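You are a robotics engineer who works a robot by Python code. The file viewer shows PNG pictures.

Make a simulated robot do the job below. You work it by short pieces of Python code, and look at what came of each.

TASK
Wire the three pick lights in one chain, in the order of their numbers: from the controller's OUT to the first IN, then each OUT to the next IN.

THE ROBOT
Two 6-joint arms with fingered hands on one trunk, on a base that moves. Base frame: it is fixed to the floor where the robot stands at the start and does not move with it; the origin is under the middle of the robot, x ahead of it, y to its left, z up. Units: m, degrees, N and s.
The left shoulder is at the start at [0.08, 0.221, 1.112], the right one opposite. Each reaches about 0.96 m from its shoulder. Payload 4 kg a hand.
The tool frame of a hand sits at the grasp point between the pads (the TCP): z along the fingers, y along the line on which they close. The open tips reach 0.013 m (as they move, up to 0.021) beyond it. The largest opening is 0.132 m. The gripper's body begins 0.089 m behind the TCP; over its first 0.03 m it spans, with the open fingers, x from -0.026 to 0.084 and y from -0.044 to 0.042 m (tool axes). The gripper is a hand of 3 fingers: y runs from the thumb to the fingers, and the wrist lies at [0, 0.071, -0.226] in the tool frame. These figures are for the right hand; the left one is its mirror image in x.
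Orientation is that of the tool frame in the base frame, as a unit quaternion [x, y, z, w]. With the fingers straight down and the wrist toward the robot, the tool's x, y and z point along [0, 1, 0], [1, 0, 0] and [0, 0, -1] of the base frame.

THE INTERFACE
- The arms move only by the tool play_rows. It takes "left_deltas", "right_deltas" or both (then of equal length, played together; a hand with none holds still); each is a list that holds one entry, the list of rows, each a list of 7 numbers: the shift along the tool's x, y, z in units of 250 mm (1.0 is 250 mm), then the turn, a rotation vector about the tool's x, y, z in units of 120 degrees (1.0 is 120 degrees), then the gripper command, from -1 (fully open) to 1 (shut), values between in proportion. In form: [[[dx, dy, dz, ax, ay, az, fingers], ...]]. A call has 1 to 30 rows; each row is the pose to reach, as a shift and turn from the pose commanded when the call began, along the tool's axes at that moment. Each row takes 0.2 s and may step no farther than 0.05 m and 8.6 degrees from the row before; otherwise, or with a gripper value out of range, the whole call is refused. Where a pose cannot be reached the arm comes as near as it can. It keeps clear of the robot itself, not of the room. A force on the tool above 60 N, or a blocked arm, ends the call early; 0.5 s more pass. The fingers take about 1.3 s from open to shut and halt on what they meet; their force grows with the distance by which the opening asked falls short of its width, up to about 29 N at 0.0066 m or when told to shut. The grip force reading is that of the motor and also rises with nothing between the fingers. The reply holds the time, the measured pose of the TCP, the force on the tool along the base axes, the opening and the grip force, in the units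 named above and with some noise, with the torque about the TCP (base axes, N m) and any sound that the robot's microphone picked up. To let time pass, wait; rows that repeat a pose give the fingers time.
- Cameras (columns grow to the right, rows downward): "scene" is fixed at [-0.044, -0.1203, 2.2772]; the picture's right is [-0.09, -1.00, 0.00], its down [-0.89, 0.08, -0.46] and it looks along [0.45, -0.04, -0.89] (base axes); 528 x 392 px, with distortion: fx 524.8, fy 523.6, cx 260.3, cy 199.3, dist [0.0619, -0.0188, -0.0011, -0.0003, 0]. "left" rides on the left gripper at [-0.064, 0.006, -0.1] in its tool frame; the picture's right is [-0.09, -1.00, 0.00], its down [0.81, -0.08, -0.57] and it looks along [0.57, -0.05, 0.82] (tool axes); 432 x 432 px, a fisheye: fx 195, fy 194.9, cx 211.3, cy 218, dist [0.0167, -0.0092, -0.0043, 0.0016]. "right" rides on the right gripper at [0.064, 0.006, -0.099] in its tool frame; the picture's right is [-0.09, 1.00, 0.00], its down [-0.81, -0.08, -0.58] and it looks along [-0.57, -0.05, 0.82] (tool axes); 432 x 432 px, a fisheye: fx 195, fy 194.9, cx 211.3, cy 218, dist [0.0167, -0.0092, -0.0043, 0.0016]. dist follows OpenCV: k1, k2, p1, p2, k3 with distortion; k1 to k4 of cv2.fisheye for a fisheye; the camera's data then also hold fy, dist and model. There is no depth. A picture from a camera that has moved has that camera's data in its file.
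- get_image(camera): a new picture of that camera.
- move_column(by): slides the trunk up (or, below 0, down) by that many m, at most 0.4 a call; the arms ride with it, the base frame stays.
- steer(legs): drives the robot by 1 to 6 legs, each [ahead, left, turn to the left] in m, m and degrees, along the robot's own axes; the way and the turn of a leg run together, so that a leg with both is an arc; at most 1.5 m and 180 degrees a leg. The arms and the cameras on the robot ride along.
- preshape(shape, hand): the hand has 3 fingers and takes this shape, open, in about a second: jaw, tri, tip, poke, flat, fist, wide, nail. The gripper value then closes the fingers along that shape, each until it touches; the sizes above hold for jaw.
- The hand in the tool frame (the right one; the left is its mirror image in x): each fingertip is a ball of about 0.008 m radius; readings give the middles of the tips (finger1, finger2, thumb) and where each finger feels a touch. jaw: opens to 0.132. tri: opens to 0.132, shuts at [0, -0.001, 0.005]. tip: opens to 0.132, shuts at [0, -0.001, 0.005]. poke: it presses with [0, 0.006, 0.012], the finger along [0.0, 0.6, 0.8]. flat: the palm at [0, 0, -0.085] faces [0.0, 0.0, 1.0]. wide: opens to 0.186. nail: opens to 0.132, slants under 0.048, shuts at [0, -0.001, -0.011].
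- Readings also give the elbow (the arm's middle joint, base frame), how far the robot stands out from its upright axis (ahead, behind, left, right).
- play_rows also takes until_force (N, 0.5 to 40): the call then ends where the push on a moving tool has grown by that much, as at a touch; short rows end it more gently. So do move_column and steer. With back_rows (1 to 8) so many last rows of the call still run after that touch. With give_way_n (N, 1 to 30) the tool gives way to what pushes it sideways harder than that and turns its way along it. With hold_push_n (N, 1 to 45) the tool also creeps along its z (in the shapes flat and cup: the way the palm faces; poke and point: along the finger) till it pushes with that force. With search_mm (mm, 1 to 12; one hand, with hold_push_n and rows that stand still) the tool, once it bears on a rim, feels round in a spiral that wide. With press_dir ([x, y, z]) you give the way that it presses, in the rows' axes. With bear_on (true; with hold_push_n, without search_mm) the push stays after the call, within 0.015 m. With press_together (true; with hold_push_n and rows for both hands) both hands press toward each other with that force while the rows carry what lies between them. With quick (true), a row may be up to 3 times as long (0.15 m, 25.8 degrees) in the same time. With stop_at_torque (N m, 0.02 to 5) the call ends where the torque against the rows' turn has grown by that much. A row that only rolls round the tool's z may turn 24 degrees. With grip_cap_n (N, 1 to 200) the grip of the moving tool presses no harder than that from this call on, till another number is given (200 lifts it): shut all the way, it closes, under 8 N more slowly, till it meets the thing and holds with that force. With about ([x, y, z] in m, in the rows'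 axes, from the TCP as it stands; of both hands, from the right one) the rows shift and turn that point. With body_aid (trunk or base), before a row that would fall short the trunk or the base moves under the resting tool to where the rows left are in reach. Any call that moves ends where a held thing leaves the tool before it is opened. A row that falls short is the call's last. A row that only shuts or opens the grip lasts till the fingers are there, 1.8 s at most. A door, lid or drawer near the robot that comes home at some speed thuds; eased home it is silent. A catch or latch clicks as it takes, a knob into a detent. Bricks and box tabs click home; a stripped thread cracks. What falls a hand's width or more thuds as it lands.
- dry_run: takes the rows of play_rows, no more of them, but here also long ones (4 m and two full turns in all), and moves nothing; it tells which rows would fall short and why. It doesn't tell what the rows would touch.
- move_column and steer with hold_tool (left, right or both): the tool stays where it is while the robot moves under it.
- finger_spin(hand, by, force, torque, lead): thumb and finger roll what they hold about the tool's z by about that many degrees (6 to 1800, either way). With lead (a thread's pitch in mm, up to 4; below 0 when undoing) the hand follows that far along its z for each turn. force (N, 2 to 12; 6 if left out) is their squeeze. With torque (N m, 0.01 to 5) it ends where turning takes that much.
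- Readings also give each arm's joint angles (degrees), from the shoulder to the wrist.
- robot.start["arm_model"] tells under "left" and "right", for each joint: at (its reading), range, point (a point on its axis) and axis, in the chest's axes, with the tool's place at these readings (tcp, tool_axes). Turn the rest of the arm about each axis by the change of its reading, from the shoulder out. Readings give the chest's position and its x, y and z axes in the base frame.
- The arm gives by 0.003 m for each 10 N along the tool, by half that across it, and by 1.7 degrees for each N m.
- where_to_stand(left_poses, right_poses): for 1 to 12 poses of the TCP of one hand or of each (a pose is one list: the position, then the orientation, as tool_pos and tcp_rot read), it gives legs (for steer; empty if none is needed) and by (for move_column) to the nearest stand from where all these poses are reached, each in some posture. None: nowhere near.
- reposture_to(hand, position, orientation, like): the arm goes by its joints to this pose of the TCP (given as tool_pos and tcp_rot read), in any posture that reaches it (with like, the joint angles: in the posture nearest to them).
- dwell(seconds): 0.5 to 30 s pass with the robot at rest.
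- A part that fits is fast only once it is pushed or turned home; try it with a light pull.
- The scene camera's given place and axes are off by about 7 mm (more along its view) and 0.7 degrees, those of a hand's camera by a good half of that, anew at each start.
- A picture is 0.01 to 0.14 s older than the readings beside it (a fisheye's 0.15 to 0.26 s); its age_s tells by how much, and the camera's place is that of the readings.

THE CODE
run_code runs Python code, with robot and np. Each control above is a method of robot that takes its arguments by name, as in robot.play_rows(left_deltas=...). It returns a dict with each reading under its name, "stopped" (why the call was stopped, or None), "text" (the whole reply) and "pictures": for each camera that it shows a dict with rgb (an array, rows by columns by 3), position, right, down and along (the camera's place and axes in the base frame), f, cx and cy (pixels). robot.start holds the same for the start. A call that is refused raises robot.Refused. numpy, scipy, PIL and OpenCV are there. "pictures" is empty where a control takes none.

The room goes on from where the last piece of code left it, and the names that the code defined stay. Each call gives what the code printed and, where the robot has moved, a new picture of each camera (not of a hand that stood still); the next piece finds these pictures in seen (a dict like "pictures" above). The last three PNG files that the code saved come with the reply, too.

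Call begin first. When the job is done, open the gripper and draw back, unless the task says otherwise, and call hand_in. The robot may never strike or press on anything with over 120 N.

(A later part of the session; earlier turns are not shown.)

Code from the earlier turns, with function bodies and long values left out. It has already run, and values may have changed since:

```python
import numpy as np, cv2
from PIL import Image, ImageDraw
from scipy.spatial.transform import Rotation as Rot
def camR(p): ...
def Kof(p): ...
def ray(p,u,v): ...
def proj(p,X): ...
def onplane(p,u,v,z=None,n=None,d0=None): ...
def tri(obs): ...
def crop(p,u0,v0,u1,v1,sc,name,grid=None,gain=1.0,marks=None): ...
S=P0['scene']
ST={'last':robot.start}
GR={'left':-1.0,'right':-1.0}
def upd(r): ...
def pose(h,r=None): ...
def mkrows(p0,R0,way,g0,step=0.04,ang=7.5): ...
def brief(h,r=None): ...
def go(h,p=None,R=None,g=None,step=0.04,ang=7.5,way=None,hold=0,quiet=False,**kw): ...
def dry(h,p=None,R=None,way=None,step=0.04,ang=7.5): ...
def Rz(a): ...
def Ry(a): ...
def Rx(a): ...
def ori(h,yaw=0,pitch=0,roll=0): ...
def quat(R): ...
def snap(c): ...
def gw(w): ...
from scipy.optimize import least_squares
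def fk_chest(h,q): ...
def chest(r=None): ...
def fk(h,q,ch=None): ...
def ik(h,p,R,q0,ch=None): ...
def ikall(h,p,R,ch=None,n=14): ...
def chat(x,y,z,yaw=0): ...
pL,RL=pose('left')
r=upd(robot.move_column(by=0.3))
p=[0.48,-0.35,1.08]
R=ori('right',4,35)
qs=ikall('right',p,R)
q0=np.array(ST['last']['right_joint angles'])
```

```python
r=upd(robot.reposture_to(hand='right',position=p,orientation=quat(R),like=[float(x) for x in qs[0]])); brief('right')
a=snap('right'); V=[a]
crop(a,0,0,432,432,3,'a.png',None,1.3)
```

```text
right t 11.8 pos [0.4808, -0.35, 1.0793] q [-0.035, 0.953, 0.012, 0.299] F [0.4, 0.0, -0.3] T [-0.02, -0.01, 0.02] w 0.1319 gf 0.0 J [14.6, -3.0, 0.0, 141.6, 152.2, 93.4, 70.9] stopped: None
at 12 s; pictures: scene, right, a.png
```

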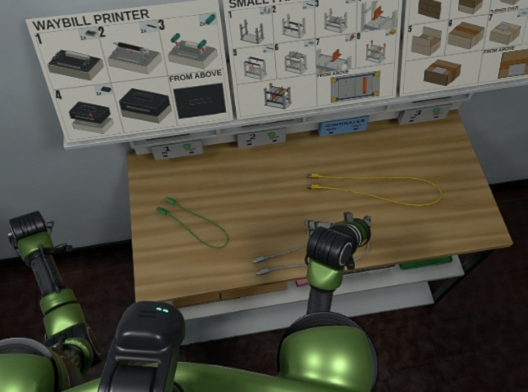

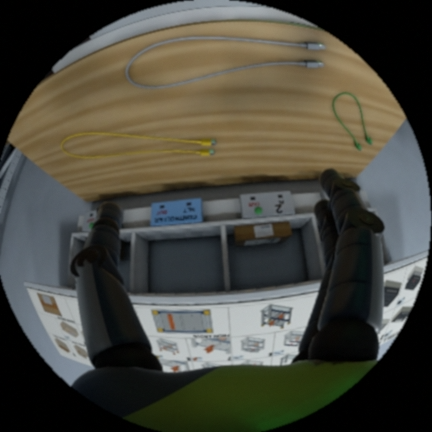

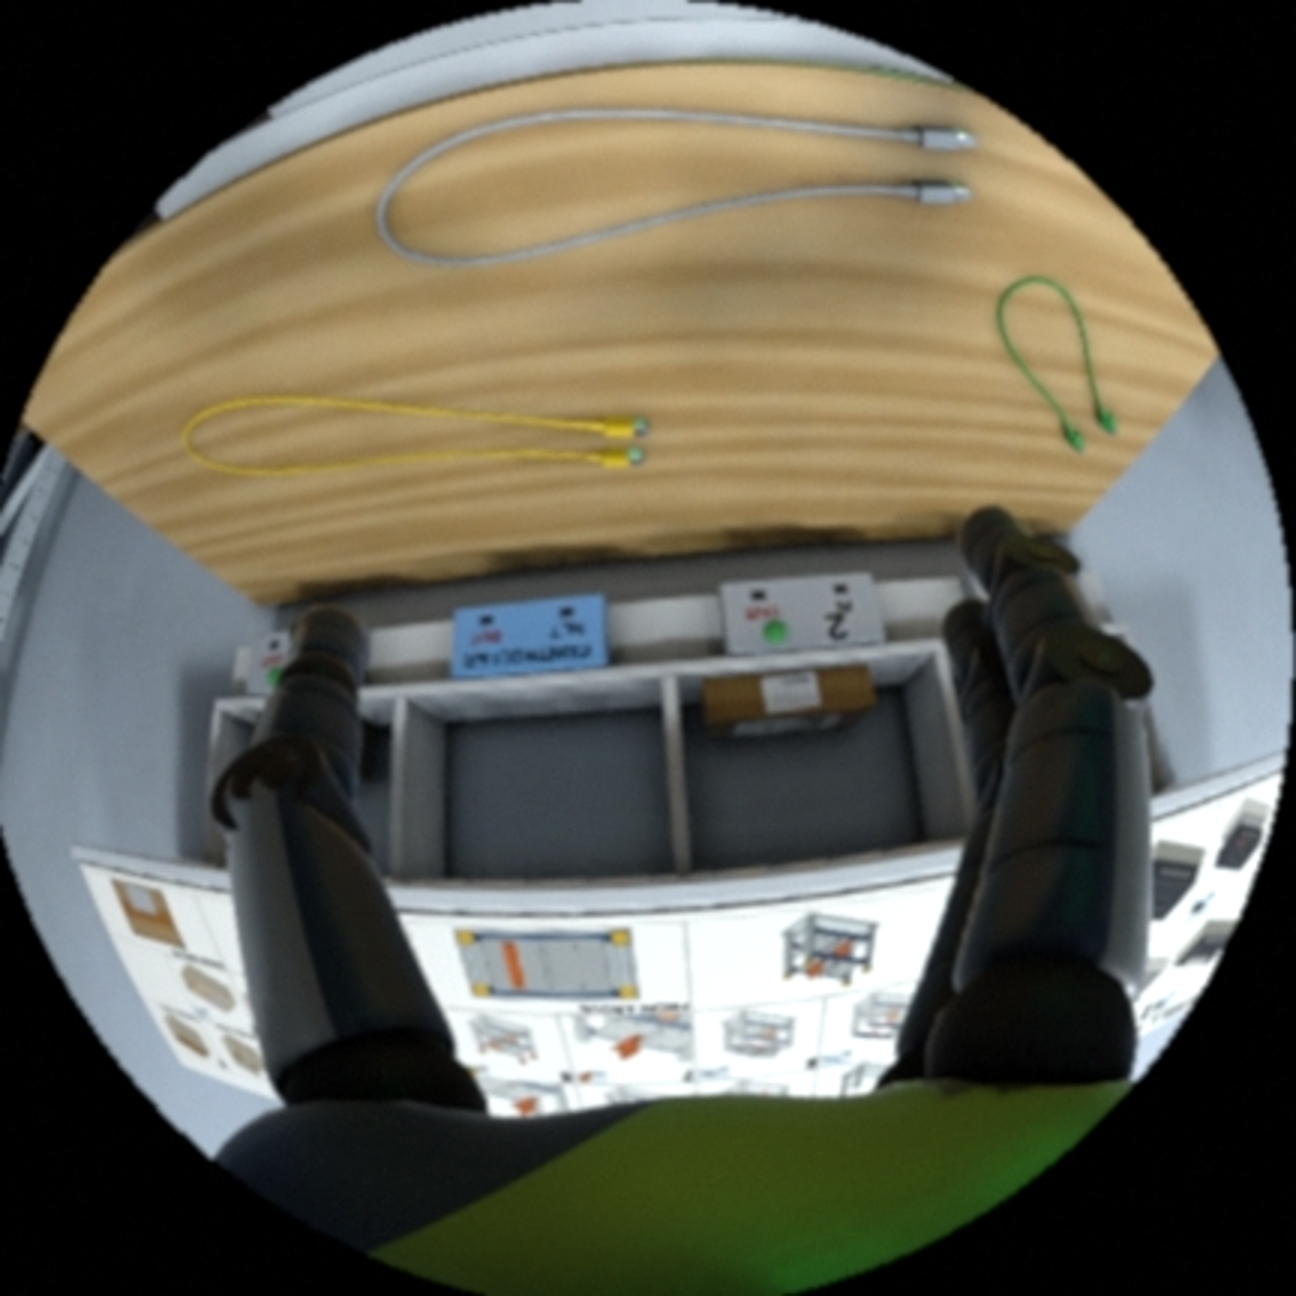

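```python
def h3(u,v): return ((u+.5)/3-.5,(v+.5)/3-.5)
pairs={'2out':((274,140),(758,594)),'2in':((249,143.3),(840,588)),'net':((330.5,131.8),(567,611)),'cout':((355.3,128.2),(486,620)),
'y1tip':((306.5,175.3),(645,457)),'y2tip':((306.5,186),(649,427)),'gy1':((252,261),(970,193)),'gy2':((256,273.5),(976,140)),
'gr1':((164.5,197.5),(1080,450)),'gr2':((156,207.5),(1112,432)),'posterR':((527,85),(72,853))}
for k,(s_,h_) in pairs.items(): print(k,tri([(S,*s_),(a,*h3(*h_))]))
```

```text
2out (array([ 0.8617, -0.2334,  0.8948]), [0.009267686283822104, 0.009267686283822147])
2in (array([ 0.8528, -0.1545,  0.8968]), [0.010082876528981474, 0.010082876528981571])
net (array([ 0.8848, -0.4149,  0.8896]), [0.008664608448637121, 0.008664608448637126])
cout (array([ 0.894 , -0.4968,  0.8885]), [0.007591539917441613, 0.007591539917441547])
y1tip (array([ 0.7866, -0.3344,  0.7888]), [0.009313112138375039, 0.009313112138375008])
y2tip (array([ 0.7476, -0.3305,  0.7877]), [0.00850772455280145, 0.008507724552801636])
gy1 (array([ 0.497 , -0.1424,  0.8095]), [0.00524835854368724, 0.0052483585436874395])
gy2 (array([ 0.4587, -0.1515,  0.8103]), [0.003747628500077214, 0.003747628500077303])
gr1 (array([0.7363, 0.1189, 0.7971]), [0.00751005370549808, 0.007510053705498308])
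gr2 (array([0.7036, 0.1455, 0.7947]), [0.008114218014118617, 0.008114218014118737])
posterR (array([ 0.7964, -0.91  ,  1.1551]), [0.012951695462690668, 0.01295169546269063])
at 12 s; pictures: none, as the robot has not moved
```

```python
def view(h,store=None):
    robot.dwell(seconds=0.5) if False else None
    r=upd(robot.dwell(seconds=0.5)); p=snap(h); p['tcp']=pose(h,r); p['hand']=h
    if store is not None: store.append(p)
    return p
V=[]
view('right',V)
for p,yaw,pit in [([0.60,-0.45,1.0],4,35),([0.62,-0.62,0.97],-5,40),([0.66,-0.45,0.93],4,45),([0.62,-0.22,0.95],10,35)]:
    print(ik('right',np.array(p),ori('right',yaw,pit),ST['last']['right_joint angles']))
```

```text
(array([ 23.4641,  10.493 ,   0.    , 108.9822, 157.4054,  73.2611,  72.8264]), 8.462134745437257e-15)
(array([ 38.1542,  21.7913,   0.    ,  85.5217, 161.1357,  56.3577,  74.8833]), 5.670905310324362e-14)
(array([ 22.1983,  10.9464,   0.    ,  91.9093, 154.2386,  50.9936,  87.4863]), 2.971771925288802e-14)
(array([ -6.7593,   5.3843,   0.    , 106.6643, 140.9477,  78.2292,  96.011 ]), 1.1239097919724792e-12)
at 12 s; pictures: scene
```

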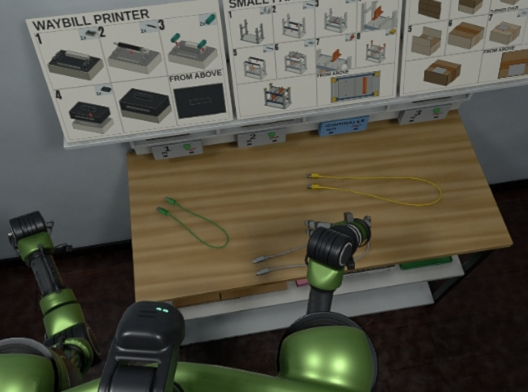

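```python
def mosaic(ps,name,sc=2,gain=1.2,rot=True):
    ims=[np.clip(p['rgb'].astype(float)*gain,0,255).astype(np.uint8) for p in ps]
    if rot: ims=[i[::-1,::-1] for i in ims]
    I=Image.fromarray(np.hstack(ims)); I.resize((int(I.width*sc),int(I.height*sc)),Image.BICUBIC).save(name)
for p,yaw,pit in [([0.60,-0.45,1.0],4,35),([0.66,-0.60,0.95],4,35),([0.70,-0.45,0.91],4,40)]:
    go('right',p,ori('right',yaw,pit)); view('right',V)
mosaic(V[1:3],'a.png'); mosaic(V[3:4],'b.png',3)
```

```text
right t 14.0 pos [0.5993, -0.4507, 1.0023] q [-0.032, 0.953, 0.011, 0.301] F [0.5, -0.4, 0.5] T [0.02, 0.01, 0.02] w 0.1319 gf 0.1 J [23.9, 10.1, 0.0, 110.1, 157.8, 73.7, 72.6] stopped: None
right t 16.1 pos [0.6584, -0.601, 0.949] q [-0.033, 0.953, 0.008, 0.299] F [-0.2, -1.0, -0.6] T [0.02, 0.03, 0.02] w 0.1319 gf 0.0 J [35.6, 26.7, 0.0, 76.7, 164.5, 54.2, 66.8] stopped: None
right t 18.2 pos [0.7019, -0.4474, 0.9112] q [-0.033, 0.939, 0.014, 0.341] F [0.8, 0.0, -1.1] T [0.02, 0.01, 0.01] w 0.1319 gf 0.1 J [19.5, 18.4, 0.0, 81.0, 150.7, 52.9, 89.4] stopped: None
at 19 s; pictures: scene, right, a.png, b.png
```

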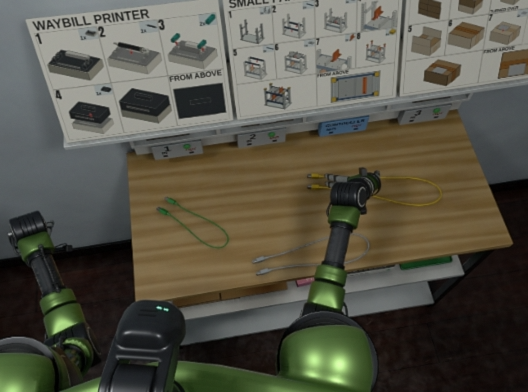

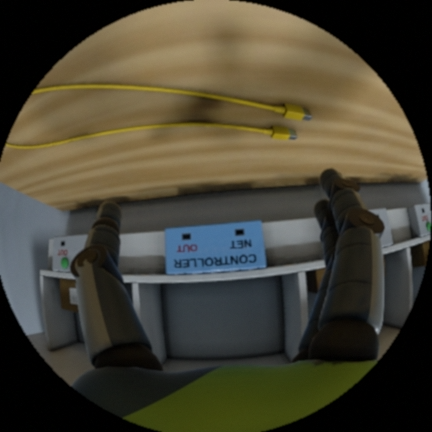

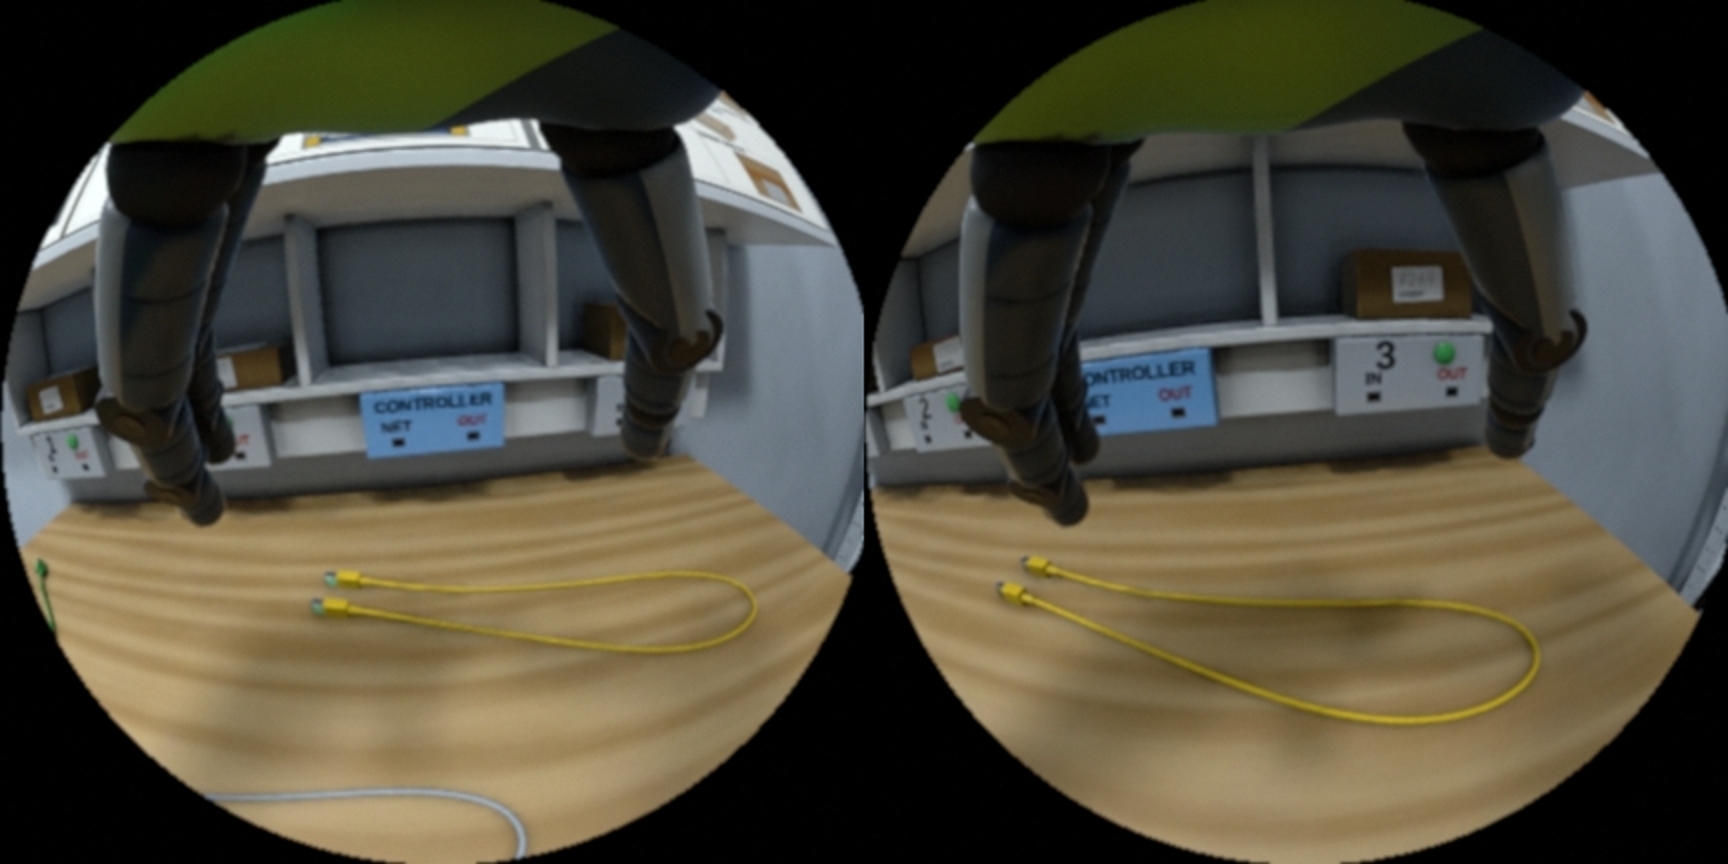

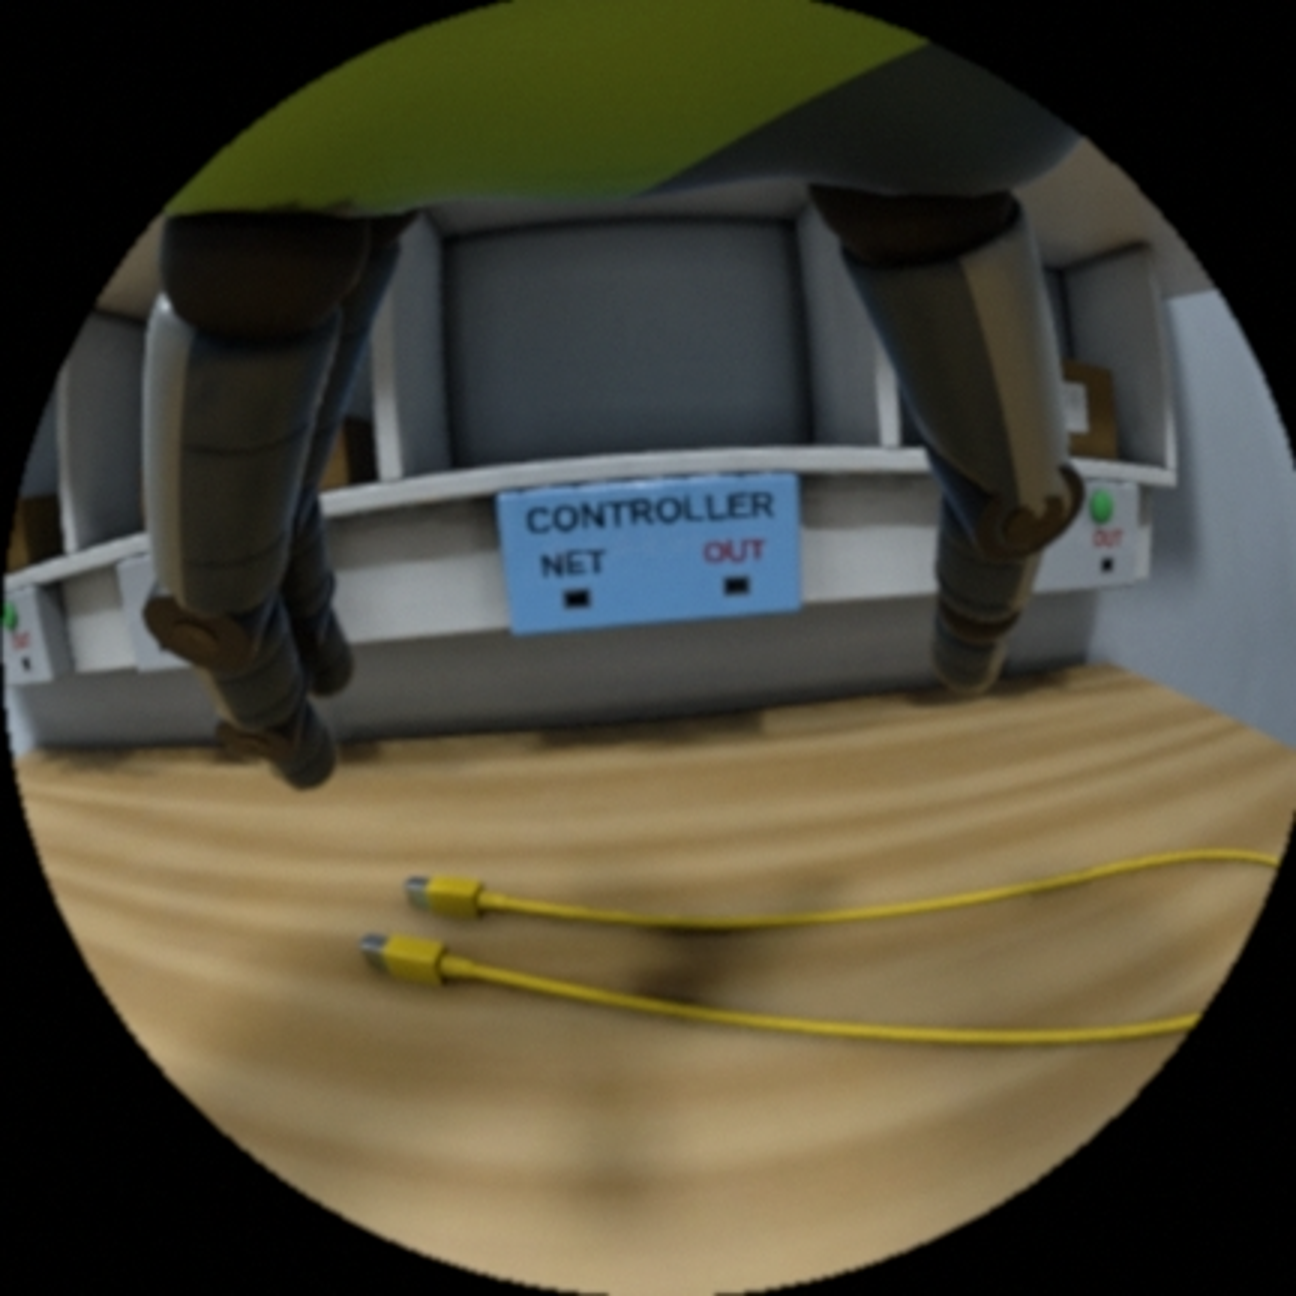

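```python
def blob(p,u,v,rad=6,show=False):
    g=p['rgb'].astype(float).mean(2)
    for it in range(3):
        u0,v0=int(round(u)),int(round(v))
        w=g[v0-rad:v0+rad+1,u0-rad:u0+rad+1]
        bg=np.percentile(w,70); mn=w.min()
        m=np.clip((bg-w)/(bg-mn),0,1)
        n,lab=cv2.connectedComponents((m>0.45).astype(np.uint8))
        yy,xx=np.mgrid[-rad:rad+1,-rad:rad+1]
        best=min(range(1,n),key=lambda k:np.hypot(xx[lab==k].mean(),yy[lab==k].mean())-3*m[lab==k].max())
        mk=cv2.dilate((lab==best).astype(np.uint8),np.ones((3,3)))*np.clip(m-0.2,0,1)
        u=u0+(mk*xx).sum()/mk.sum(); v=v0+(mk*yy).sum()/mk.sum()
    return float(u),float(v)
def unrot(u,v,sc,off=0): return (431-((u-off+.5)/sc-.5),431-((v+.5)/sc-.5))
O={'net':[(V[0],*blob(V[0],*h3(567,611),4)),(V[1],*blob(V[1],*unrot(398,441,2),4)),(V[2],*blob(V[2],*unrot(1100,420,2,864),4)),(V[3],*blob(V[3],*unrot(577,599,3)))],
'cout':[(V[0],*blob(V[0],*h3(486,620),4)),(V[1],*blob(V[1],*unrot(473,435,2),4)),(V[2],*blob(V[2],*unrot(1178,412,2,864),5)),(V[3],*blob(V[3],*unrot(736,585,3)))],
'3out':[(V[2],*blob(V[2],*unrot(1452,391,2,864),5)),(V[3],*blob(V[3],*unrot(1107,565,3),4))],
'2out':[(V[0],*blob(V[0],*h3(758,594),4)),(V[1],*blob(V[1],*unrot(240,455,2),3)),(V[2],*blob(V[2],*unrot(968,434,2,864),3))]}
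for k in O: print(k,tri(O[k]))
print('poster corner',tri([(V[0],*h3(72,853)),(V[2],*unrot(1655,160,2,864))]))
```

```text
net (array([ 0.8586, -0.405 ,  0.8977]), [0.00273570364059911, 0.0027561657338021376, 0.0035045192502624056, 0.002433664568910868])
cout (array([ 0.8781, -0.4842,  0.8947]), [0.0003608843644631934, 0.001090418809140961, 0.0006001245790876838, 0.001010951321970075])
3out (array([ 0.9034, -0.744 ,  0.8945]), [0.0007215602154841901, 0.0007215602154842262])
2out (array([ 0.8653, -0.2221,  0.8929]), [0.0037853511904260774, 0.004335320507991701, 0.005185744024814287])
poster corner (array([ 0.8252, -0.9603,  1.1544]), [0.0066870573912525145, 0.0066870573912527305])
at 19 s; pictures: none, as the robot has not moved
```

```python
TS={}
for sh in ('tip','nail','tri','jaw'):
    r=upd(robot.preshape(shape=sh,hand='right')); GR['right']=-1.0
    print(sh,'open',r['right_fingertips'],r['right_gripper_width'])
    r=go('right',g=gw(0.03),quiet=True,hold=1); print('  .03',r['right_fingertips'],r['right_gripper_width'])
    r=go('right',g=gw(0.016),quiet=True,hold=1); print('  .016',r['right_fingertips'],r['right_gripper_width'])
    TS[sh]=view('right'); TS[sh]['tips']=r['right_fingertips']
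mosaic([TS['tip'],TS['nail']],'a.png');mosaic([TS['tri'],TS['jaw']],'b.png')
```

```text
tip open [[0.0122, 0.0736, 0.0056], [-0.0132, 0.0738, 0.0051], [0.0006, -0.0747, 0.0041]] 0.1319
  .03 [[0.0123, 0.0228, 0.004], [-0.0114, 0.0225, 0.0047], [0.0001, -0.0233, 0.0042]] 0.0298
  .016 [[0.0117, 0.0146, 0.0053], [-0.0118, 0.0151, 0.0062], [-0.0003, -0.0173, 0.004]] 0.0145
nail open [[0.0117, 0.0727, 0.0063], [-0.0119, 0.0735, 0.0063], [0.0, -0.0743, 0.0039]] 0.131
  .03 [[0.0119, 0.0229, -0.0115], [-0.0124, 0.0231, -0.0108], [-0.0008, -0.0243, -0.0126]] 0.0301
  .016 [[0.0123, 0.0148, -0.0114], [-0.0119, 0.0146, -0.0115], [0.0003, -0.0174, -0.0125]] 0.0151
tri open [[0.0116, 0.0715, 0.0056], [-0.0122, 0.0718, 0.0058], [-0.0003, -0.0734, 0.0044]] 0.1307
  .03 [[0.0123, 0.0228, 0.0051], [-0.0123, 0.023, 0.005], [-0.0005, -0.0243, 0.0034]] 0.0299
  .016 [[0.0114, 0.0167, 0.0048], [-0.0116, 0.0152, 0.0052], [-0.0005, -0.0165, 0.0043]] 0.0155
jaw open [[0.0119, 0.073, 0.006], [-0.0119, 0.0727, 0.0061], [-0.0001, -0.0737, 0.0049]] 0.1321
  .03 [[0.0119, 0.0228, 0.0047], [-0.0126, 0.0223, 0.0055], [0.0003, -0.0239, 0.0039]] 0.0292
  .016 [[0.0118, 0.0162, 0.0046], [-0.0122, 0.0163, 0.0062], [-0.0004, -0.0161, 0.0046]] 0.0164
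at 39 s; pictures: scene, right, a.png, b.png
```

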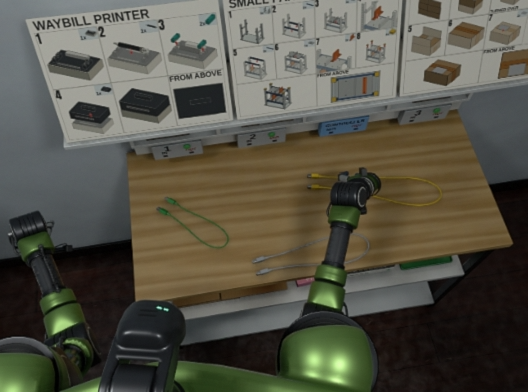

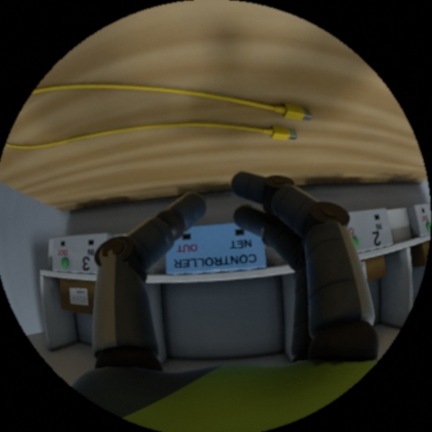

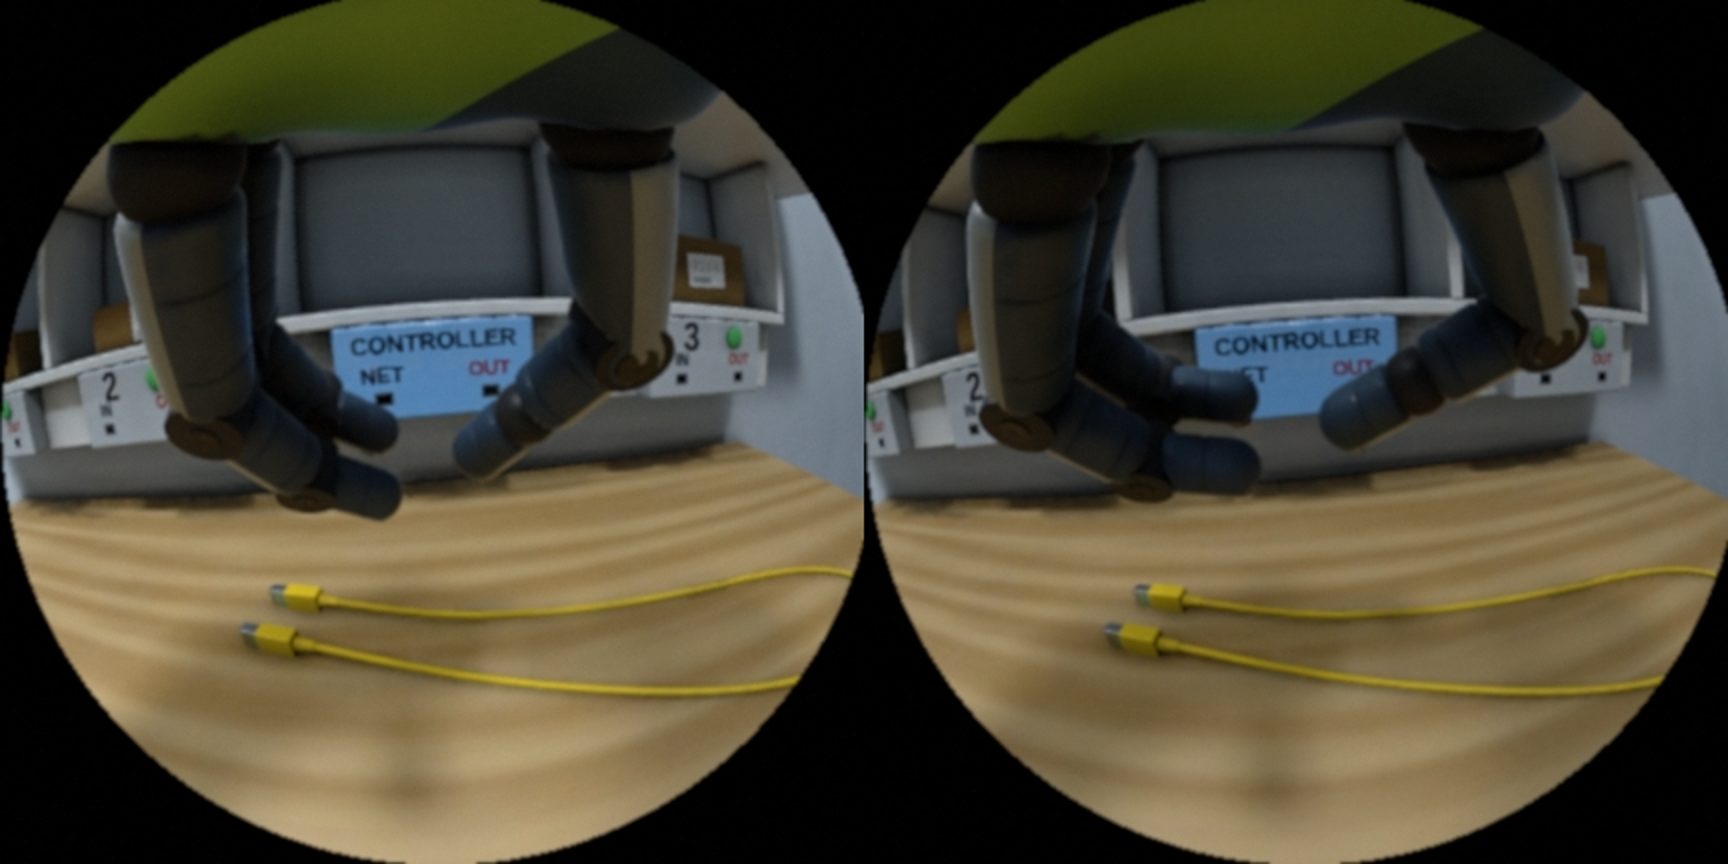

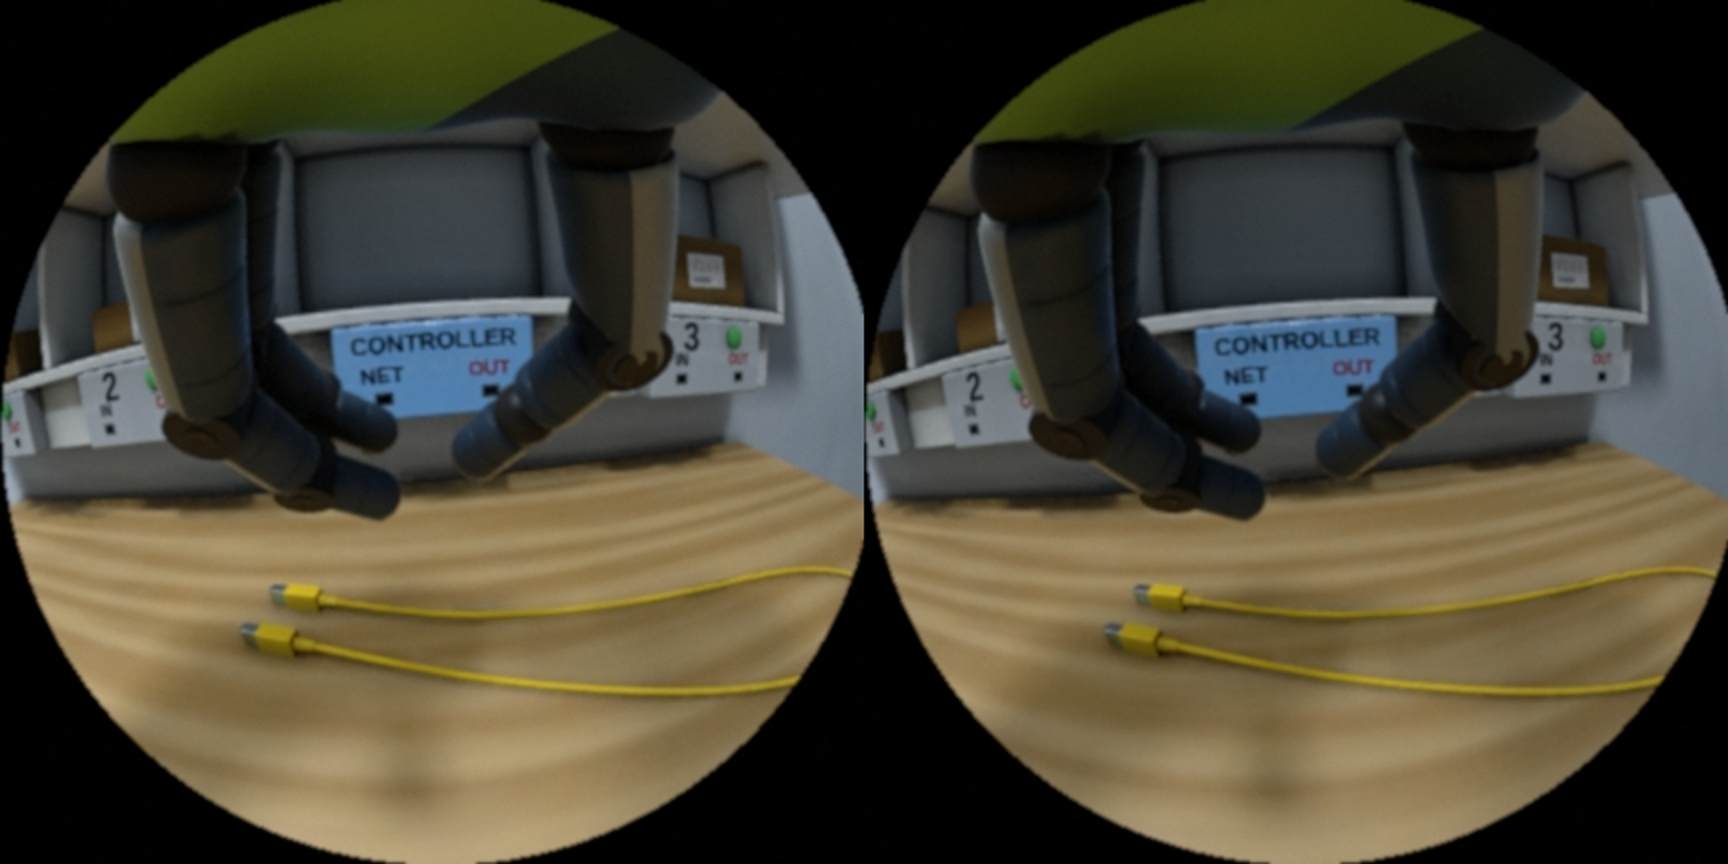

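```python
V.append(TS['tip'])
go('right',g=gw(0.07),quiet=True)
for p,yaw,pit in [([0.79,-0.47,0.885],4,50),([0.75,-0.35,0.86],4,30),([0.76,-0.34,0.86],4,5)]:
    q,e=ik('right',np.array(p),ori('right',yaw,pit),ST['last']['right_joint angles']); print(q,e,fk('right',q)[2][5])
```

```text
[ 19.6908  32.3404   0.      49.7913 137.0349  31.1828 112.4833] 1.7982610385349756e-15 [ 0.6127 -0.4115  1.0301]
[  6.8674  29.2146   0.      59.289  139.3008  59.0436 102.474 ] 9.67431616155799e-11 [ 0.6326 -0.2873  1.0554]
[  4.5797  57.3031   0.      12.1239 135.9017  62.3665 102.1783] 0.061076264932033 [ 0.7204 -0.272   1.0847]
at 40 s; pictures: scene, right
```

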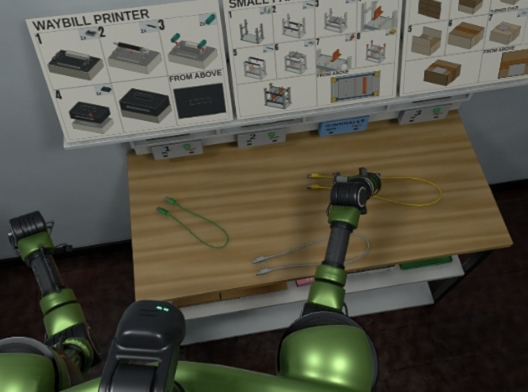

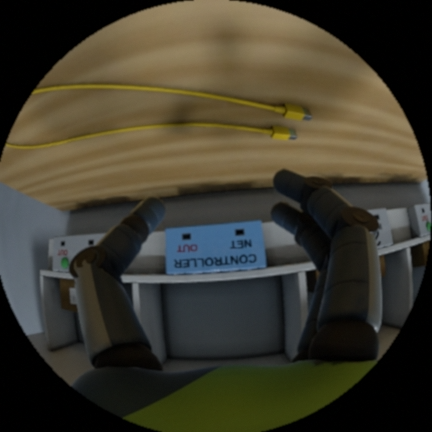

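```python
def persp(p,X,fov=30,size=700,up=(0,0,1),name=None,gain=1.2,marks=None,ret=False):
    """virtual pinhole view of picture p centred on world point X"""
    o=np.array(p['position']); z=np.array(X,float)-o; z/=np.linalg.norm(z)
    x=np.cross(z,np.array(up,float)); x/=np.linalg.norm(x); y=np.cross(z,x)
    f=size/2/np.tan(np.radians(fov/2)); c=(size-1)/2
    uu,vv=np.meshgrid(np.arange(size),np.arange(size))
    D=((uu-c)/f)[...,None]*x+((vv-c)/f)[...,None]*y+z
    m=proj(p,o+D.reshape(-1,3)).reshape(size,size,2).astype(np.float32)
    im=cv2.remap(p['rgb'],m[...,0],m[...,1],cv2.INTER_CUBIC)
    im=np.clip(im.astype(float)*gain,0,255).astype(np.uint8)
    vc={'rgb':im,'position':o,'right':x,'down':y,'along':z,'f':f,'fy':f,'cx':c,'cy':c,'dist':np.zeros(5),'model':'radial'}
    if name: Image.fromarray(im).save(name)
    return vc
def side(vs,name): Image.fromarray(np.hstack([v['rgb'] for v in vs])).save(name)
go('right',[0.80,-0.475,0.89],ori('right',4,50)); view('right',V)
go('right',[0.775,-0.345,0.86],ori('right',4,30)); view('right',V)
side([persp(V[-2],[0.878,-0.484,0.895],30),persp(V[-1],[0.76,-0.345,0.805],50)],'a.png')
```

```text
right t 41.6 pos [0.7977, -0.4757, 0.8906] q [-0.031, 0.906, 0.016, 0.421] F [0.3, -0.4, 0.5] T [0.0, 0.01, 0.01] w 0.0695 gf 0.0 J [20.1, 33.5, 0.0, 48.9, 138.0, 31.2, 111.4] stopped: None
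right t 43.6 pos [0.7742, -0.3443, 0.8603] q [-0.032, 0.965, 0.007, 0.26] F [0.5, -0.3, 0.2] T [0.02, 0.03, -0.01] w 0.0695 gf 0.1 J [5.8, 33.4, 0.0, 52.7, 137.6, 57.9, 105.6] stopped: None
at 44 s; pictures: scene, right, a.png
```

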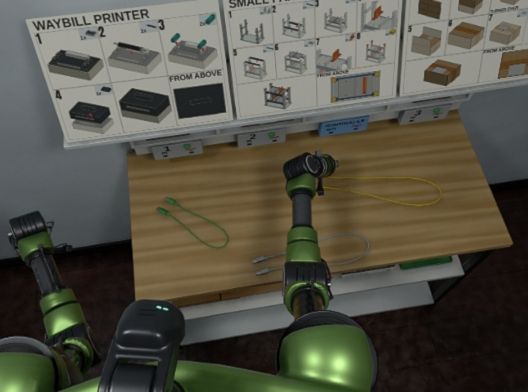

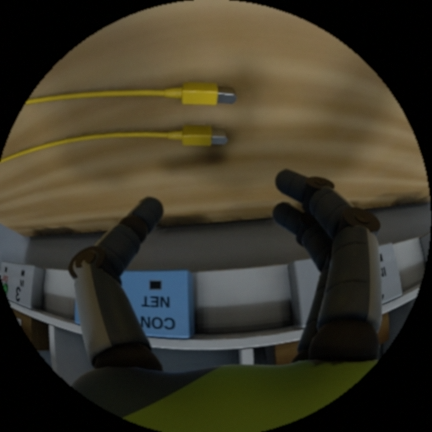

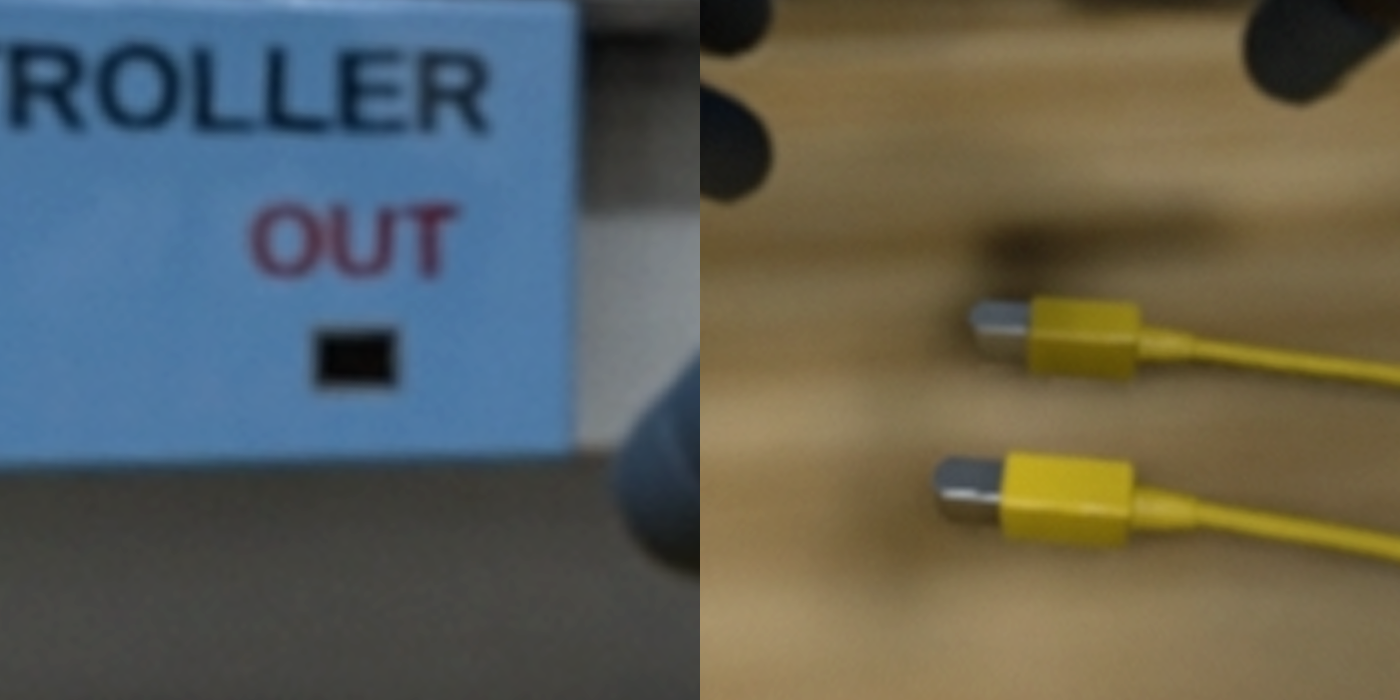

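```python
lib4=r'''
CAL={'left':np.zeros(6),'right':np.zeros(6)}
def corr(p,c=None,dp=None):
    """picture with the corrected mount; c = shift (camera axes), rotvec (camera axes)"""
    c=CAL[p['hand']] if c is None else c
    q=dict(p); R=camR(p); R2=R@Rot.from_rotvec(c[3:]).as_matrix()
    q['position']=np.array(p['position'])+R@c[:3]
    if dp is not None:
        q['position']=q['position']+dp[:3]; R2=Rot.from_rotvec(dp[3:]).as_matrix()@R2
    q['right'],q['down'],q['along']=R2.T
    return q
'''
open('/workdir/lib4.py','w').write(lib4); exec(lib4)
th=np.radians(4.5); N=np.array([np.cos(th),np.sin(th),0]); L=np.array([-np.sin(th),np.cos(th),0])
c0=np.array([0.8781,-0.4842,0.8947])
SK={'cout':c0,'net':c0+0.08*L,'2out':c0+0.26*L,'2in':c0+0.34*L,'1out':c0+0.52*L,'1in':c0+0.60*L,'3in':c0-0.18*L,'3out':c0-0.26*L}
def tiles(V,SK,name,rad=9,sc=5):
    rows=[]
    for p in V:
        row=[]
        for k,X in SK.items():
            u,v=proj(corr(p),X)[0]; t=np.zeros(((2*rad+1)*sc,)*2+(3,),np.uint8)
            if np.hypot(u-211,v-218)<205:
                M=np.array([[1/sc,0,u-rad-.5+.5/sc],[0,1/sc,v-rad-.5+.5/sc]])
                t=cv2.warpAffine(p['rgb'],M,t.shape[:2],flags=cv2.INTER_CUBIC|cv2.WARP_INVERSE_MAP)
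                t=np.clip(t*1.3,0,255).astype(np.uint8)[::-1,::-1].copy(); c=t.shape[0]//2; t[c-1:c+1,c-1:c+1]=(255,0,0)
            row.append(np.pad(t,((1,1),(1,1),(0,0))))
        rows.append(np.hstack(row))
    Image.fromarray(np.vstack(rows)).save(name)
tiles(V,SK,'a.png',12,5)
print(len(V))
```

```text
7
at 44 s; pictures: a.png
```

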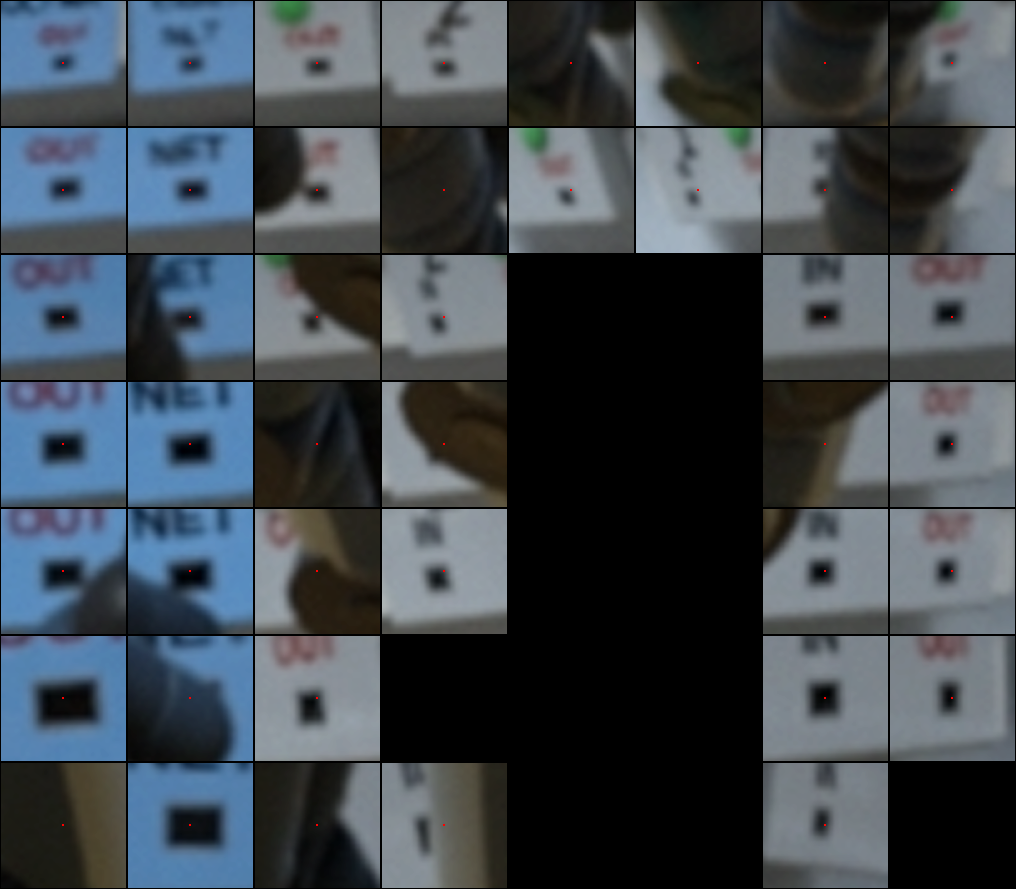

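```python
OFF={'cout':0,'net':.08,'2out':.26,'2in':.34,'1out':.52,'1in':.60,'3in':-.18,'3out':-.26}
good={0:['cout','net','2out','2in','3out'],1:['cout','net','1out','1in'],2:['cout','2in','3in','3out'],3:['cout','net','3out'],4:['2in','3in','3out'],5:['cout','2out','3in','3out'],6:['net','3in']}
OB=[]
for i,ks in good.items():
    for k in ks:
        u,v=proj(V[i],SK[k])[0]; d=np.linalg.norm(SK[k]-V[i]['position']); rad=int(np.clip(1.6/d+1,4,10))
        OB.append((V[i],k,*blob(V[i],u,v,rad)))
def fitrow(OB,x0=None,extra=None,verbose=True):
    vs=[]; 
    for o in OB:
        if not any(o[0] is v for v in vs): vs.append(o[0])
    idx=[[j for j,v in enumerate(vs) if v is o[0]][0] for o in OB]
    def un(x):
        th=x[3]; L=np.array([-np.sin(th),np.cos(th),0]); return {k:x[:3]+o*x[4]*L for k,o in OFF.items()},{'right':x[5:11],'left':x[11:17]}
    def f(x):
        sk,cal=un(x); r=[]
        for (p,k,u,v),j in zip(OB,idx):
            r+=list((proj(corr(p,cal[p['hand']],x[17+6*j:23+6*j]),sk[k])[0]-[u,v])/0.3)
        for c in cal.values(): r+=list(c[:3]/0.003)+list(c[3:]/0.006)
        r.append((x[4]-1)/0.003)
        r+=list((x[17:].reshape(-1,6)/[.0005,.0005,.0005,.002,.002,.002]).ravel())
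        if extra: r+=list(extra(cal))
        return np.array(r)
    x=np.r_[c0,np.radians(4.5),1,np.zeros(12+6*len(vs))]
    s=least_squares(f,x,x_scale=0.001,loss='soft_l1'); sk,cal=un(s.x)
    if verbose:
        print('c0',s.x[:3],'yaw',np.degrees(s.x[3]),'scale',s.x[4]); print(cal)
        print('rms px',np.sqrt(np.mean(s.fun[:2*len(OB)]**2))*0.3, 'max',np.abs(s.fun[:2*len(OB)]).max()*.3)
        print('sd',np.sqrt(np.diag(np.linalg.inv(s.jac.T@s.jac)))[:17])
    return sk,cal,s
sk,cal,s=fitrow(OB)
print(s.x[17:].reshape(-1,6))
# fingertips in the picture
def tipmarks(p,tips,c=None):
    t,R=p['tcp']; q=corr(p,c); X=np.array(tips)@R.T+t; return proj(q,X),[195*np.arcsin(0.008/np.linalg.norm(x-q['position'])) for x in X]
def drawtips(p,tips,name,c=None,box=(150,150,300,250),sc=8,gain=1.8):
    I=crop(p,*box,sc,None,10,gain); D=ImageDraw.Draw(I); m,rr=tipmarks(p,tips,c)
    for (u,v),r_ in zip(m,rr):
        x=(u-box[0]+.5)*sc;y=(v-box[1]+.5)*sc; D.ellipse([x-r_*sc,y-r_*sc,x+r_*sc,y+r_*sc],outline=(255,0,0))
    I.save(name)
tips=[[0.012,0.0157,0.005],[-0.012,0.0157,0.005],[0,-0.0167,0.004]]
drawtips(TS['tri'],tips,'a.png',np.zeros(6)); drawtips(TS['tri'],tips,'b.png',cal['right'])
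```

```text
c0 [ 0.8788 -0.4848  0.893 ] yaw 5.092856954300866 scale 0.9984992740150379
{'right': array([ 0.0002, -0.0001,  0.0016,  0.0026, -0.0017,  0.0034]), 'left': array([-0.,  0., -0.,  0.,  0.,  0.])}
rms px 0.0644078657606991 max 0.14101464491118065
sd [0.0023 0.0031 0.0023 0.0033 0.0022 0.003  0.0023 0.0023 0.0031 0.0027 0.0014 0.003  0.003  0.003  0.006  0.006  0.006 ]
[[-0.0001  0.      0.0001  0.0005 -0.0003  0.    ]
 [-0.      0.0001 -0.0002  0.0004  0.0011  0.0007]
 [ 0.0001 -0.0001 -0.0003  0.0002  0.0013 -0.0009]
 [-0.0001 -0.0001  0.0002 -0.0009 -0.0011 -0.0008]
 [-0.0001 -0.0001  0.0002 -0.0011 -0.0009 -0.0006]
 [ 0.0001  0.     -0.      0.0009  0.0001  0.0011]
 [ 0.      0.0001 -0.0001  0.0001  0.0003  0.0003]]
at 44 s; pictures: a.png, b.png
```

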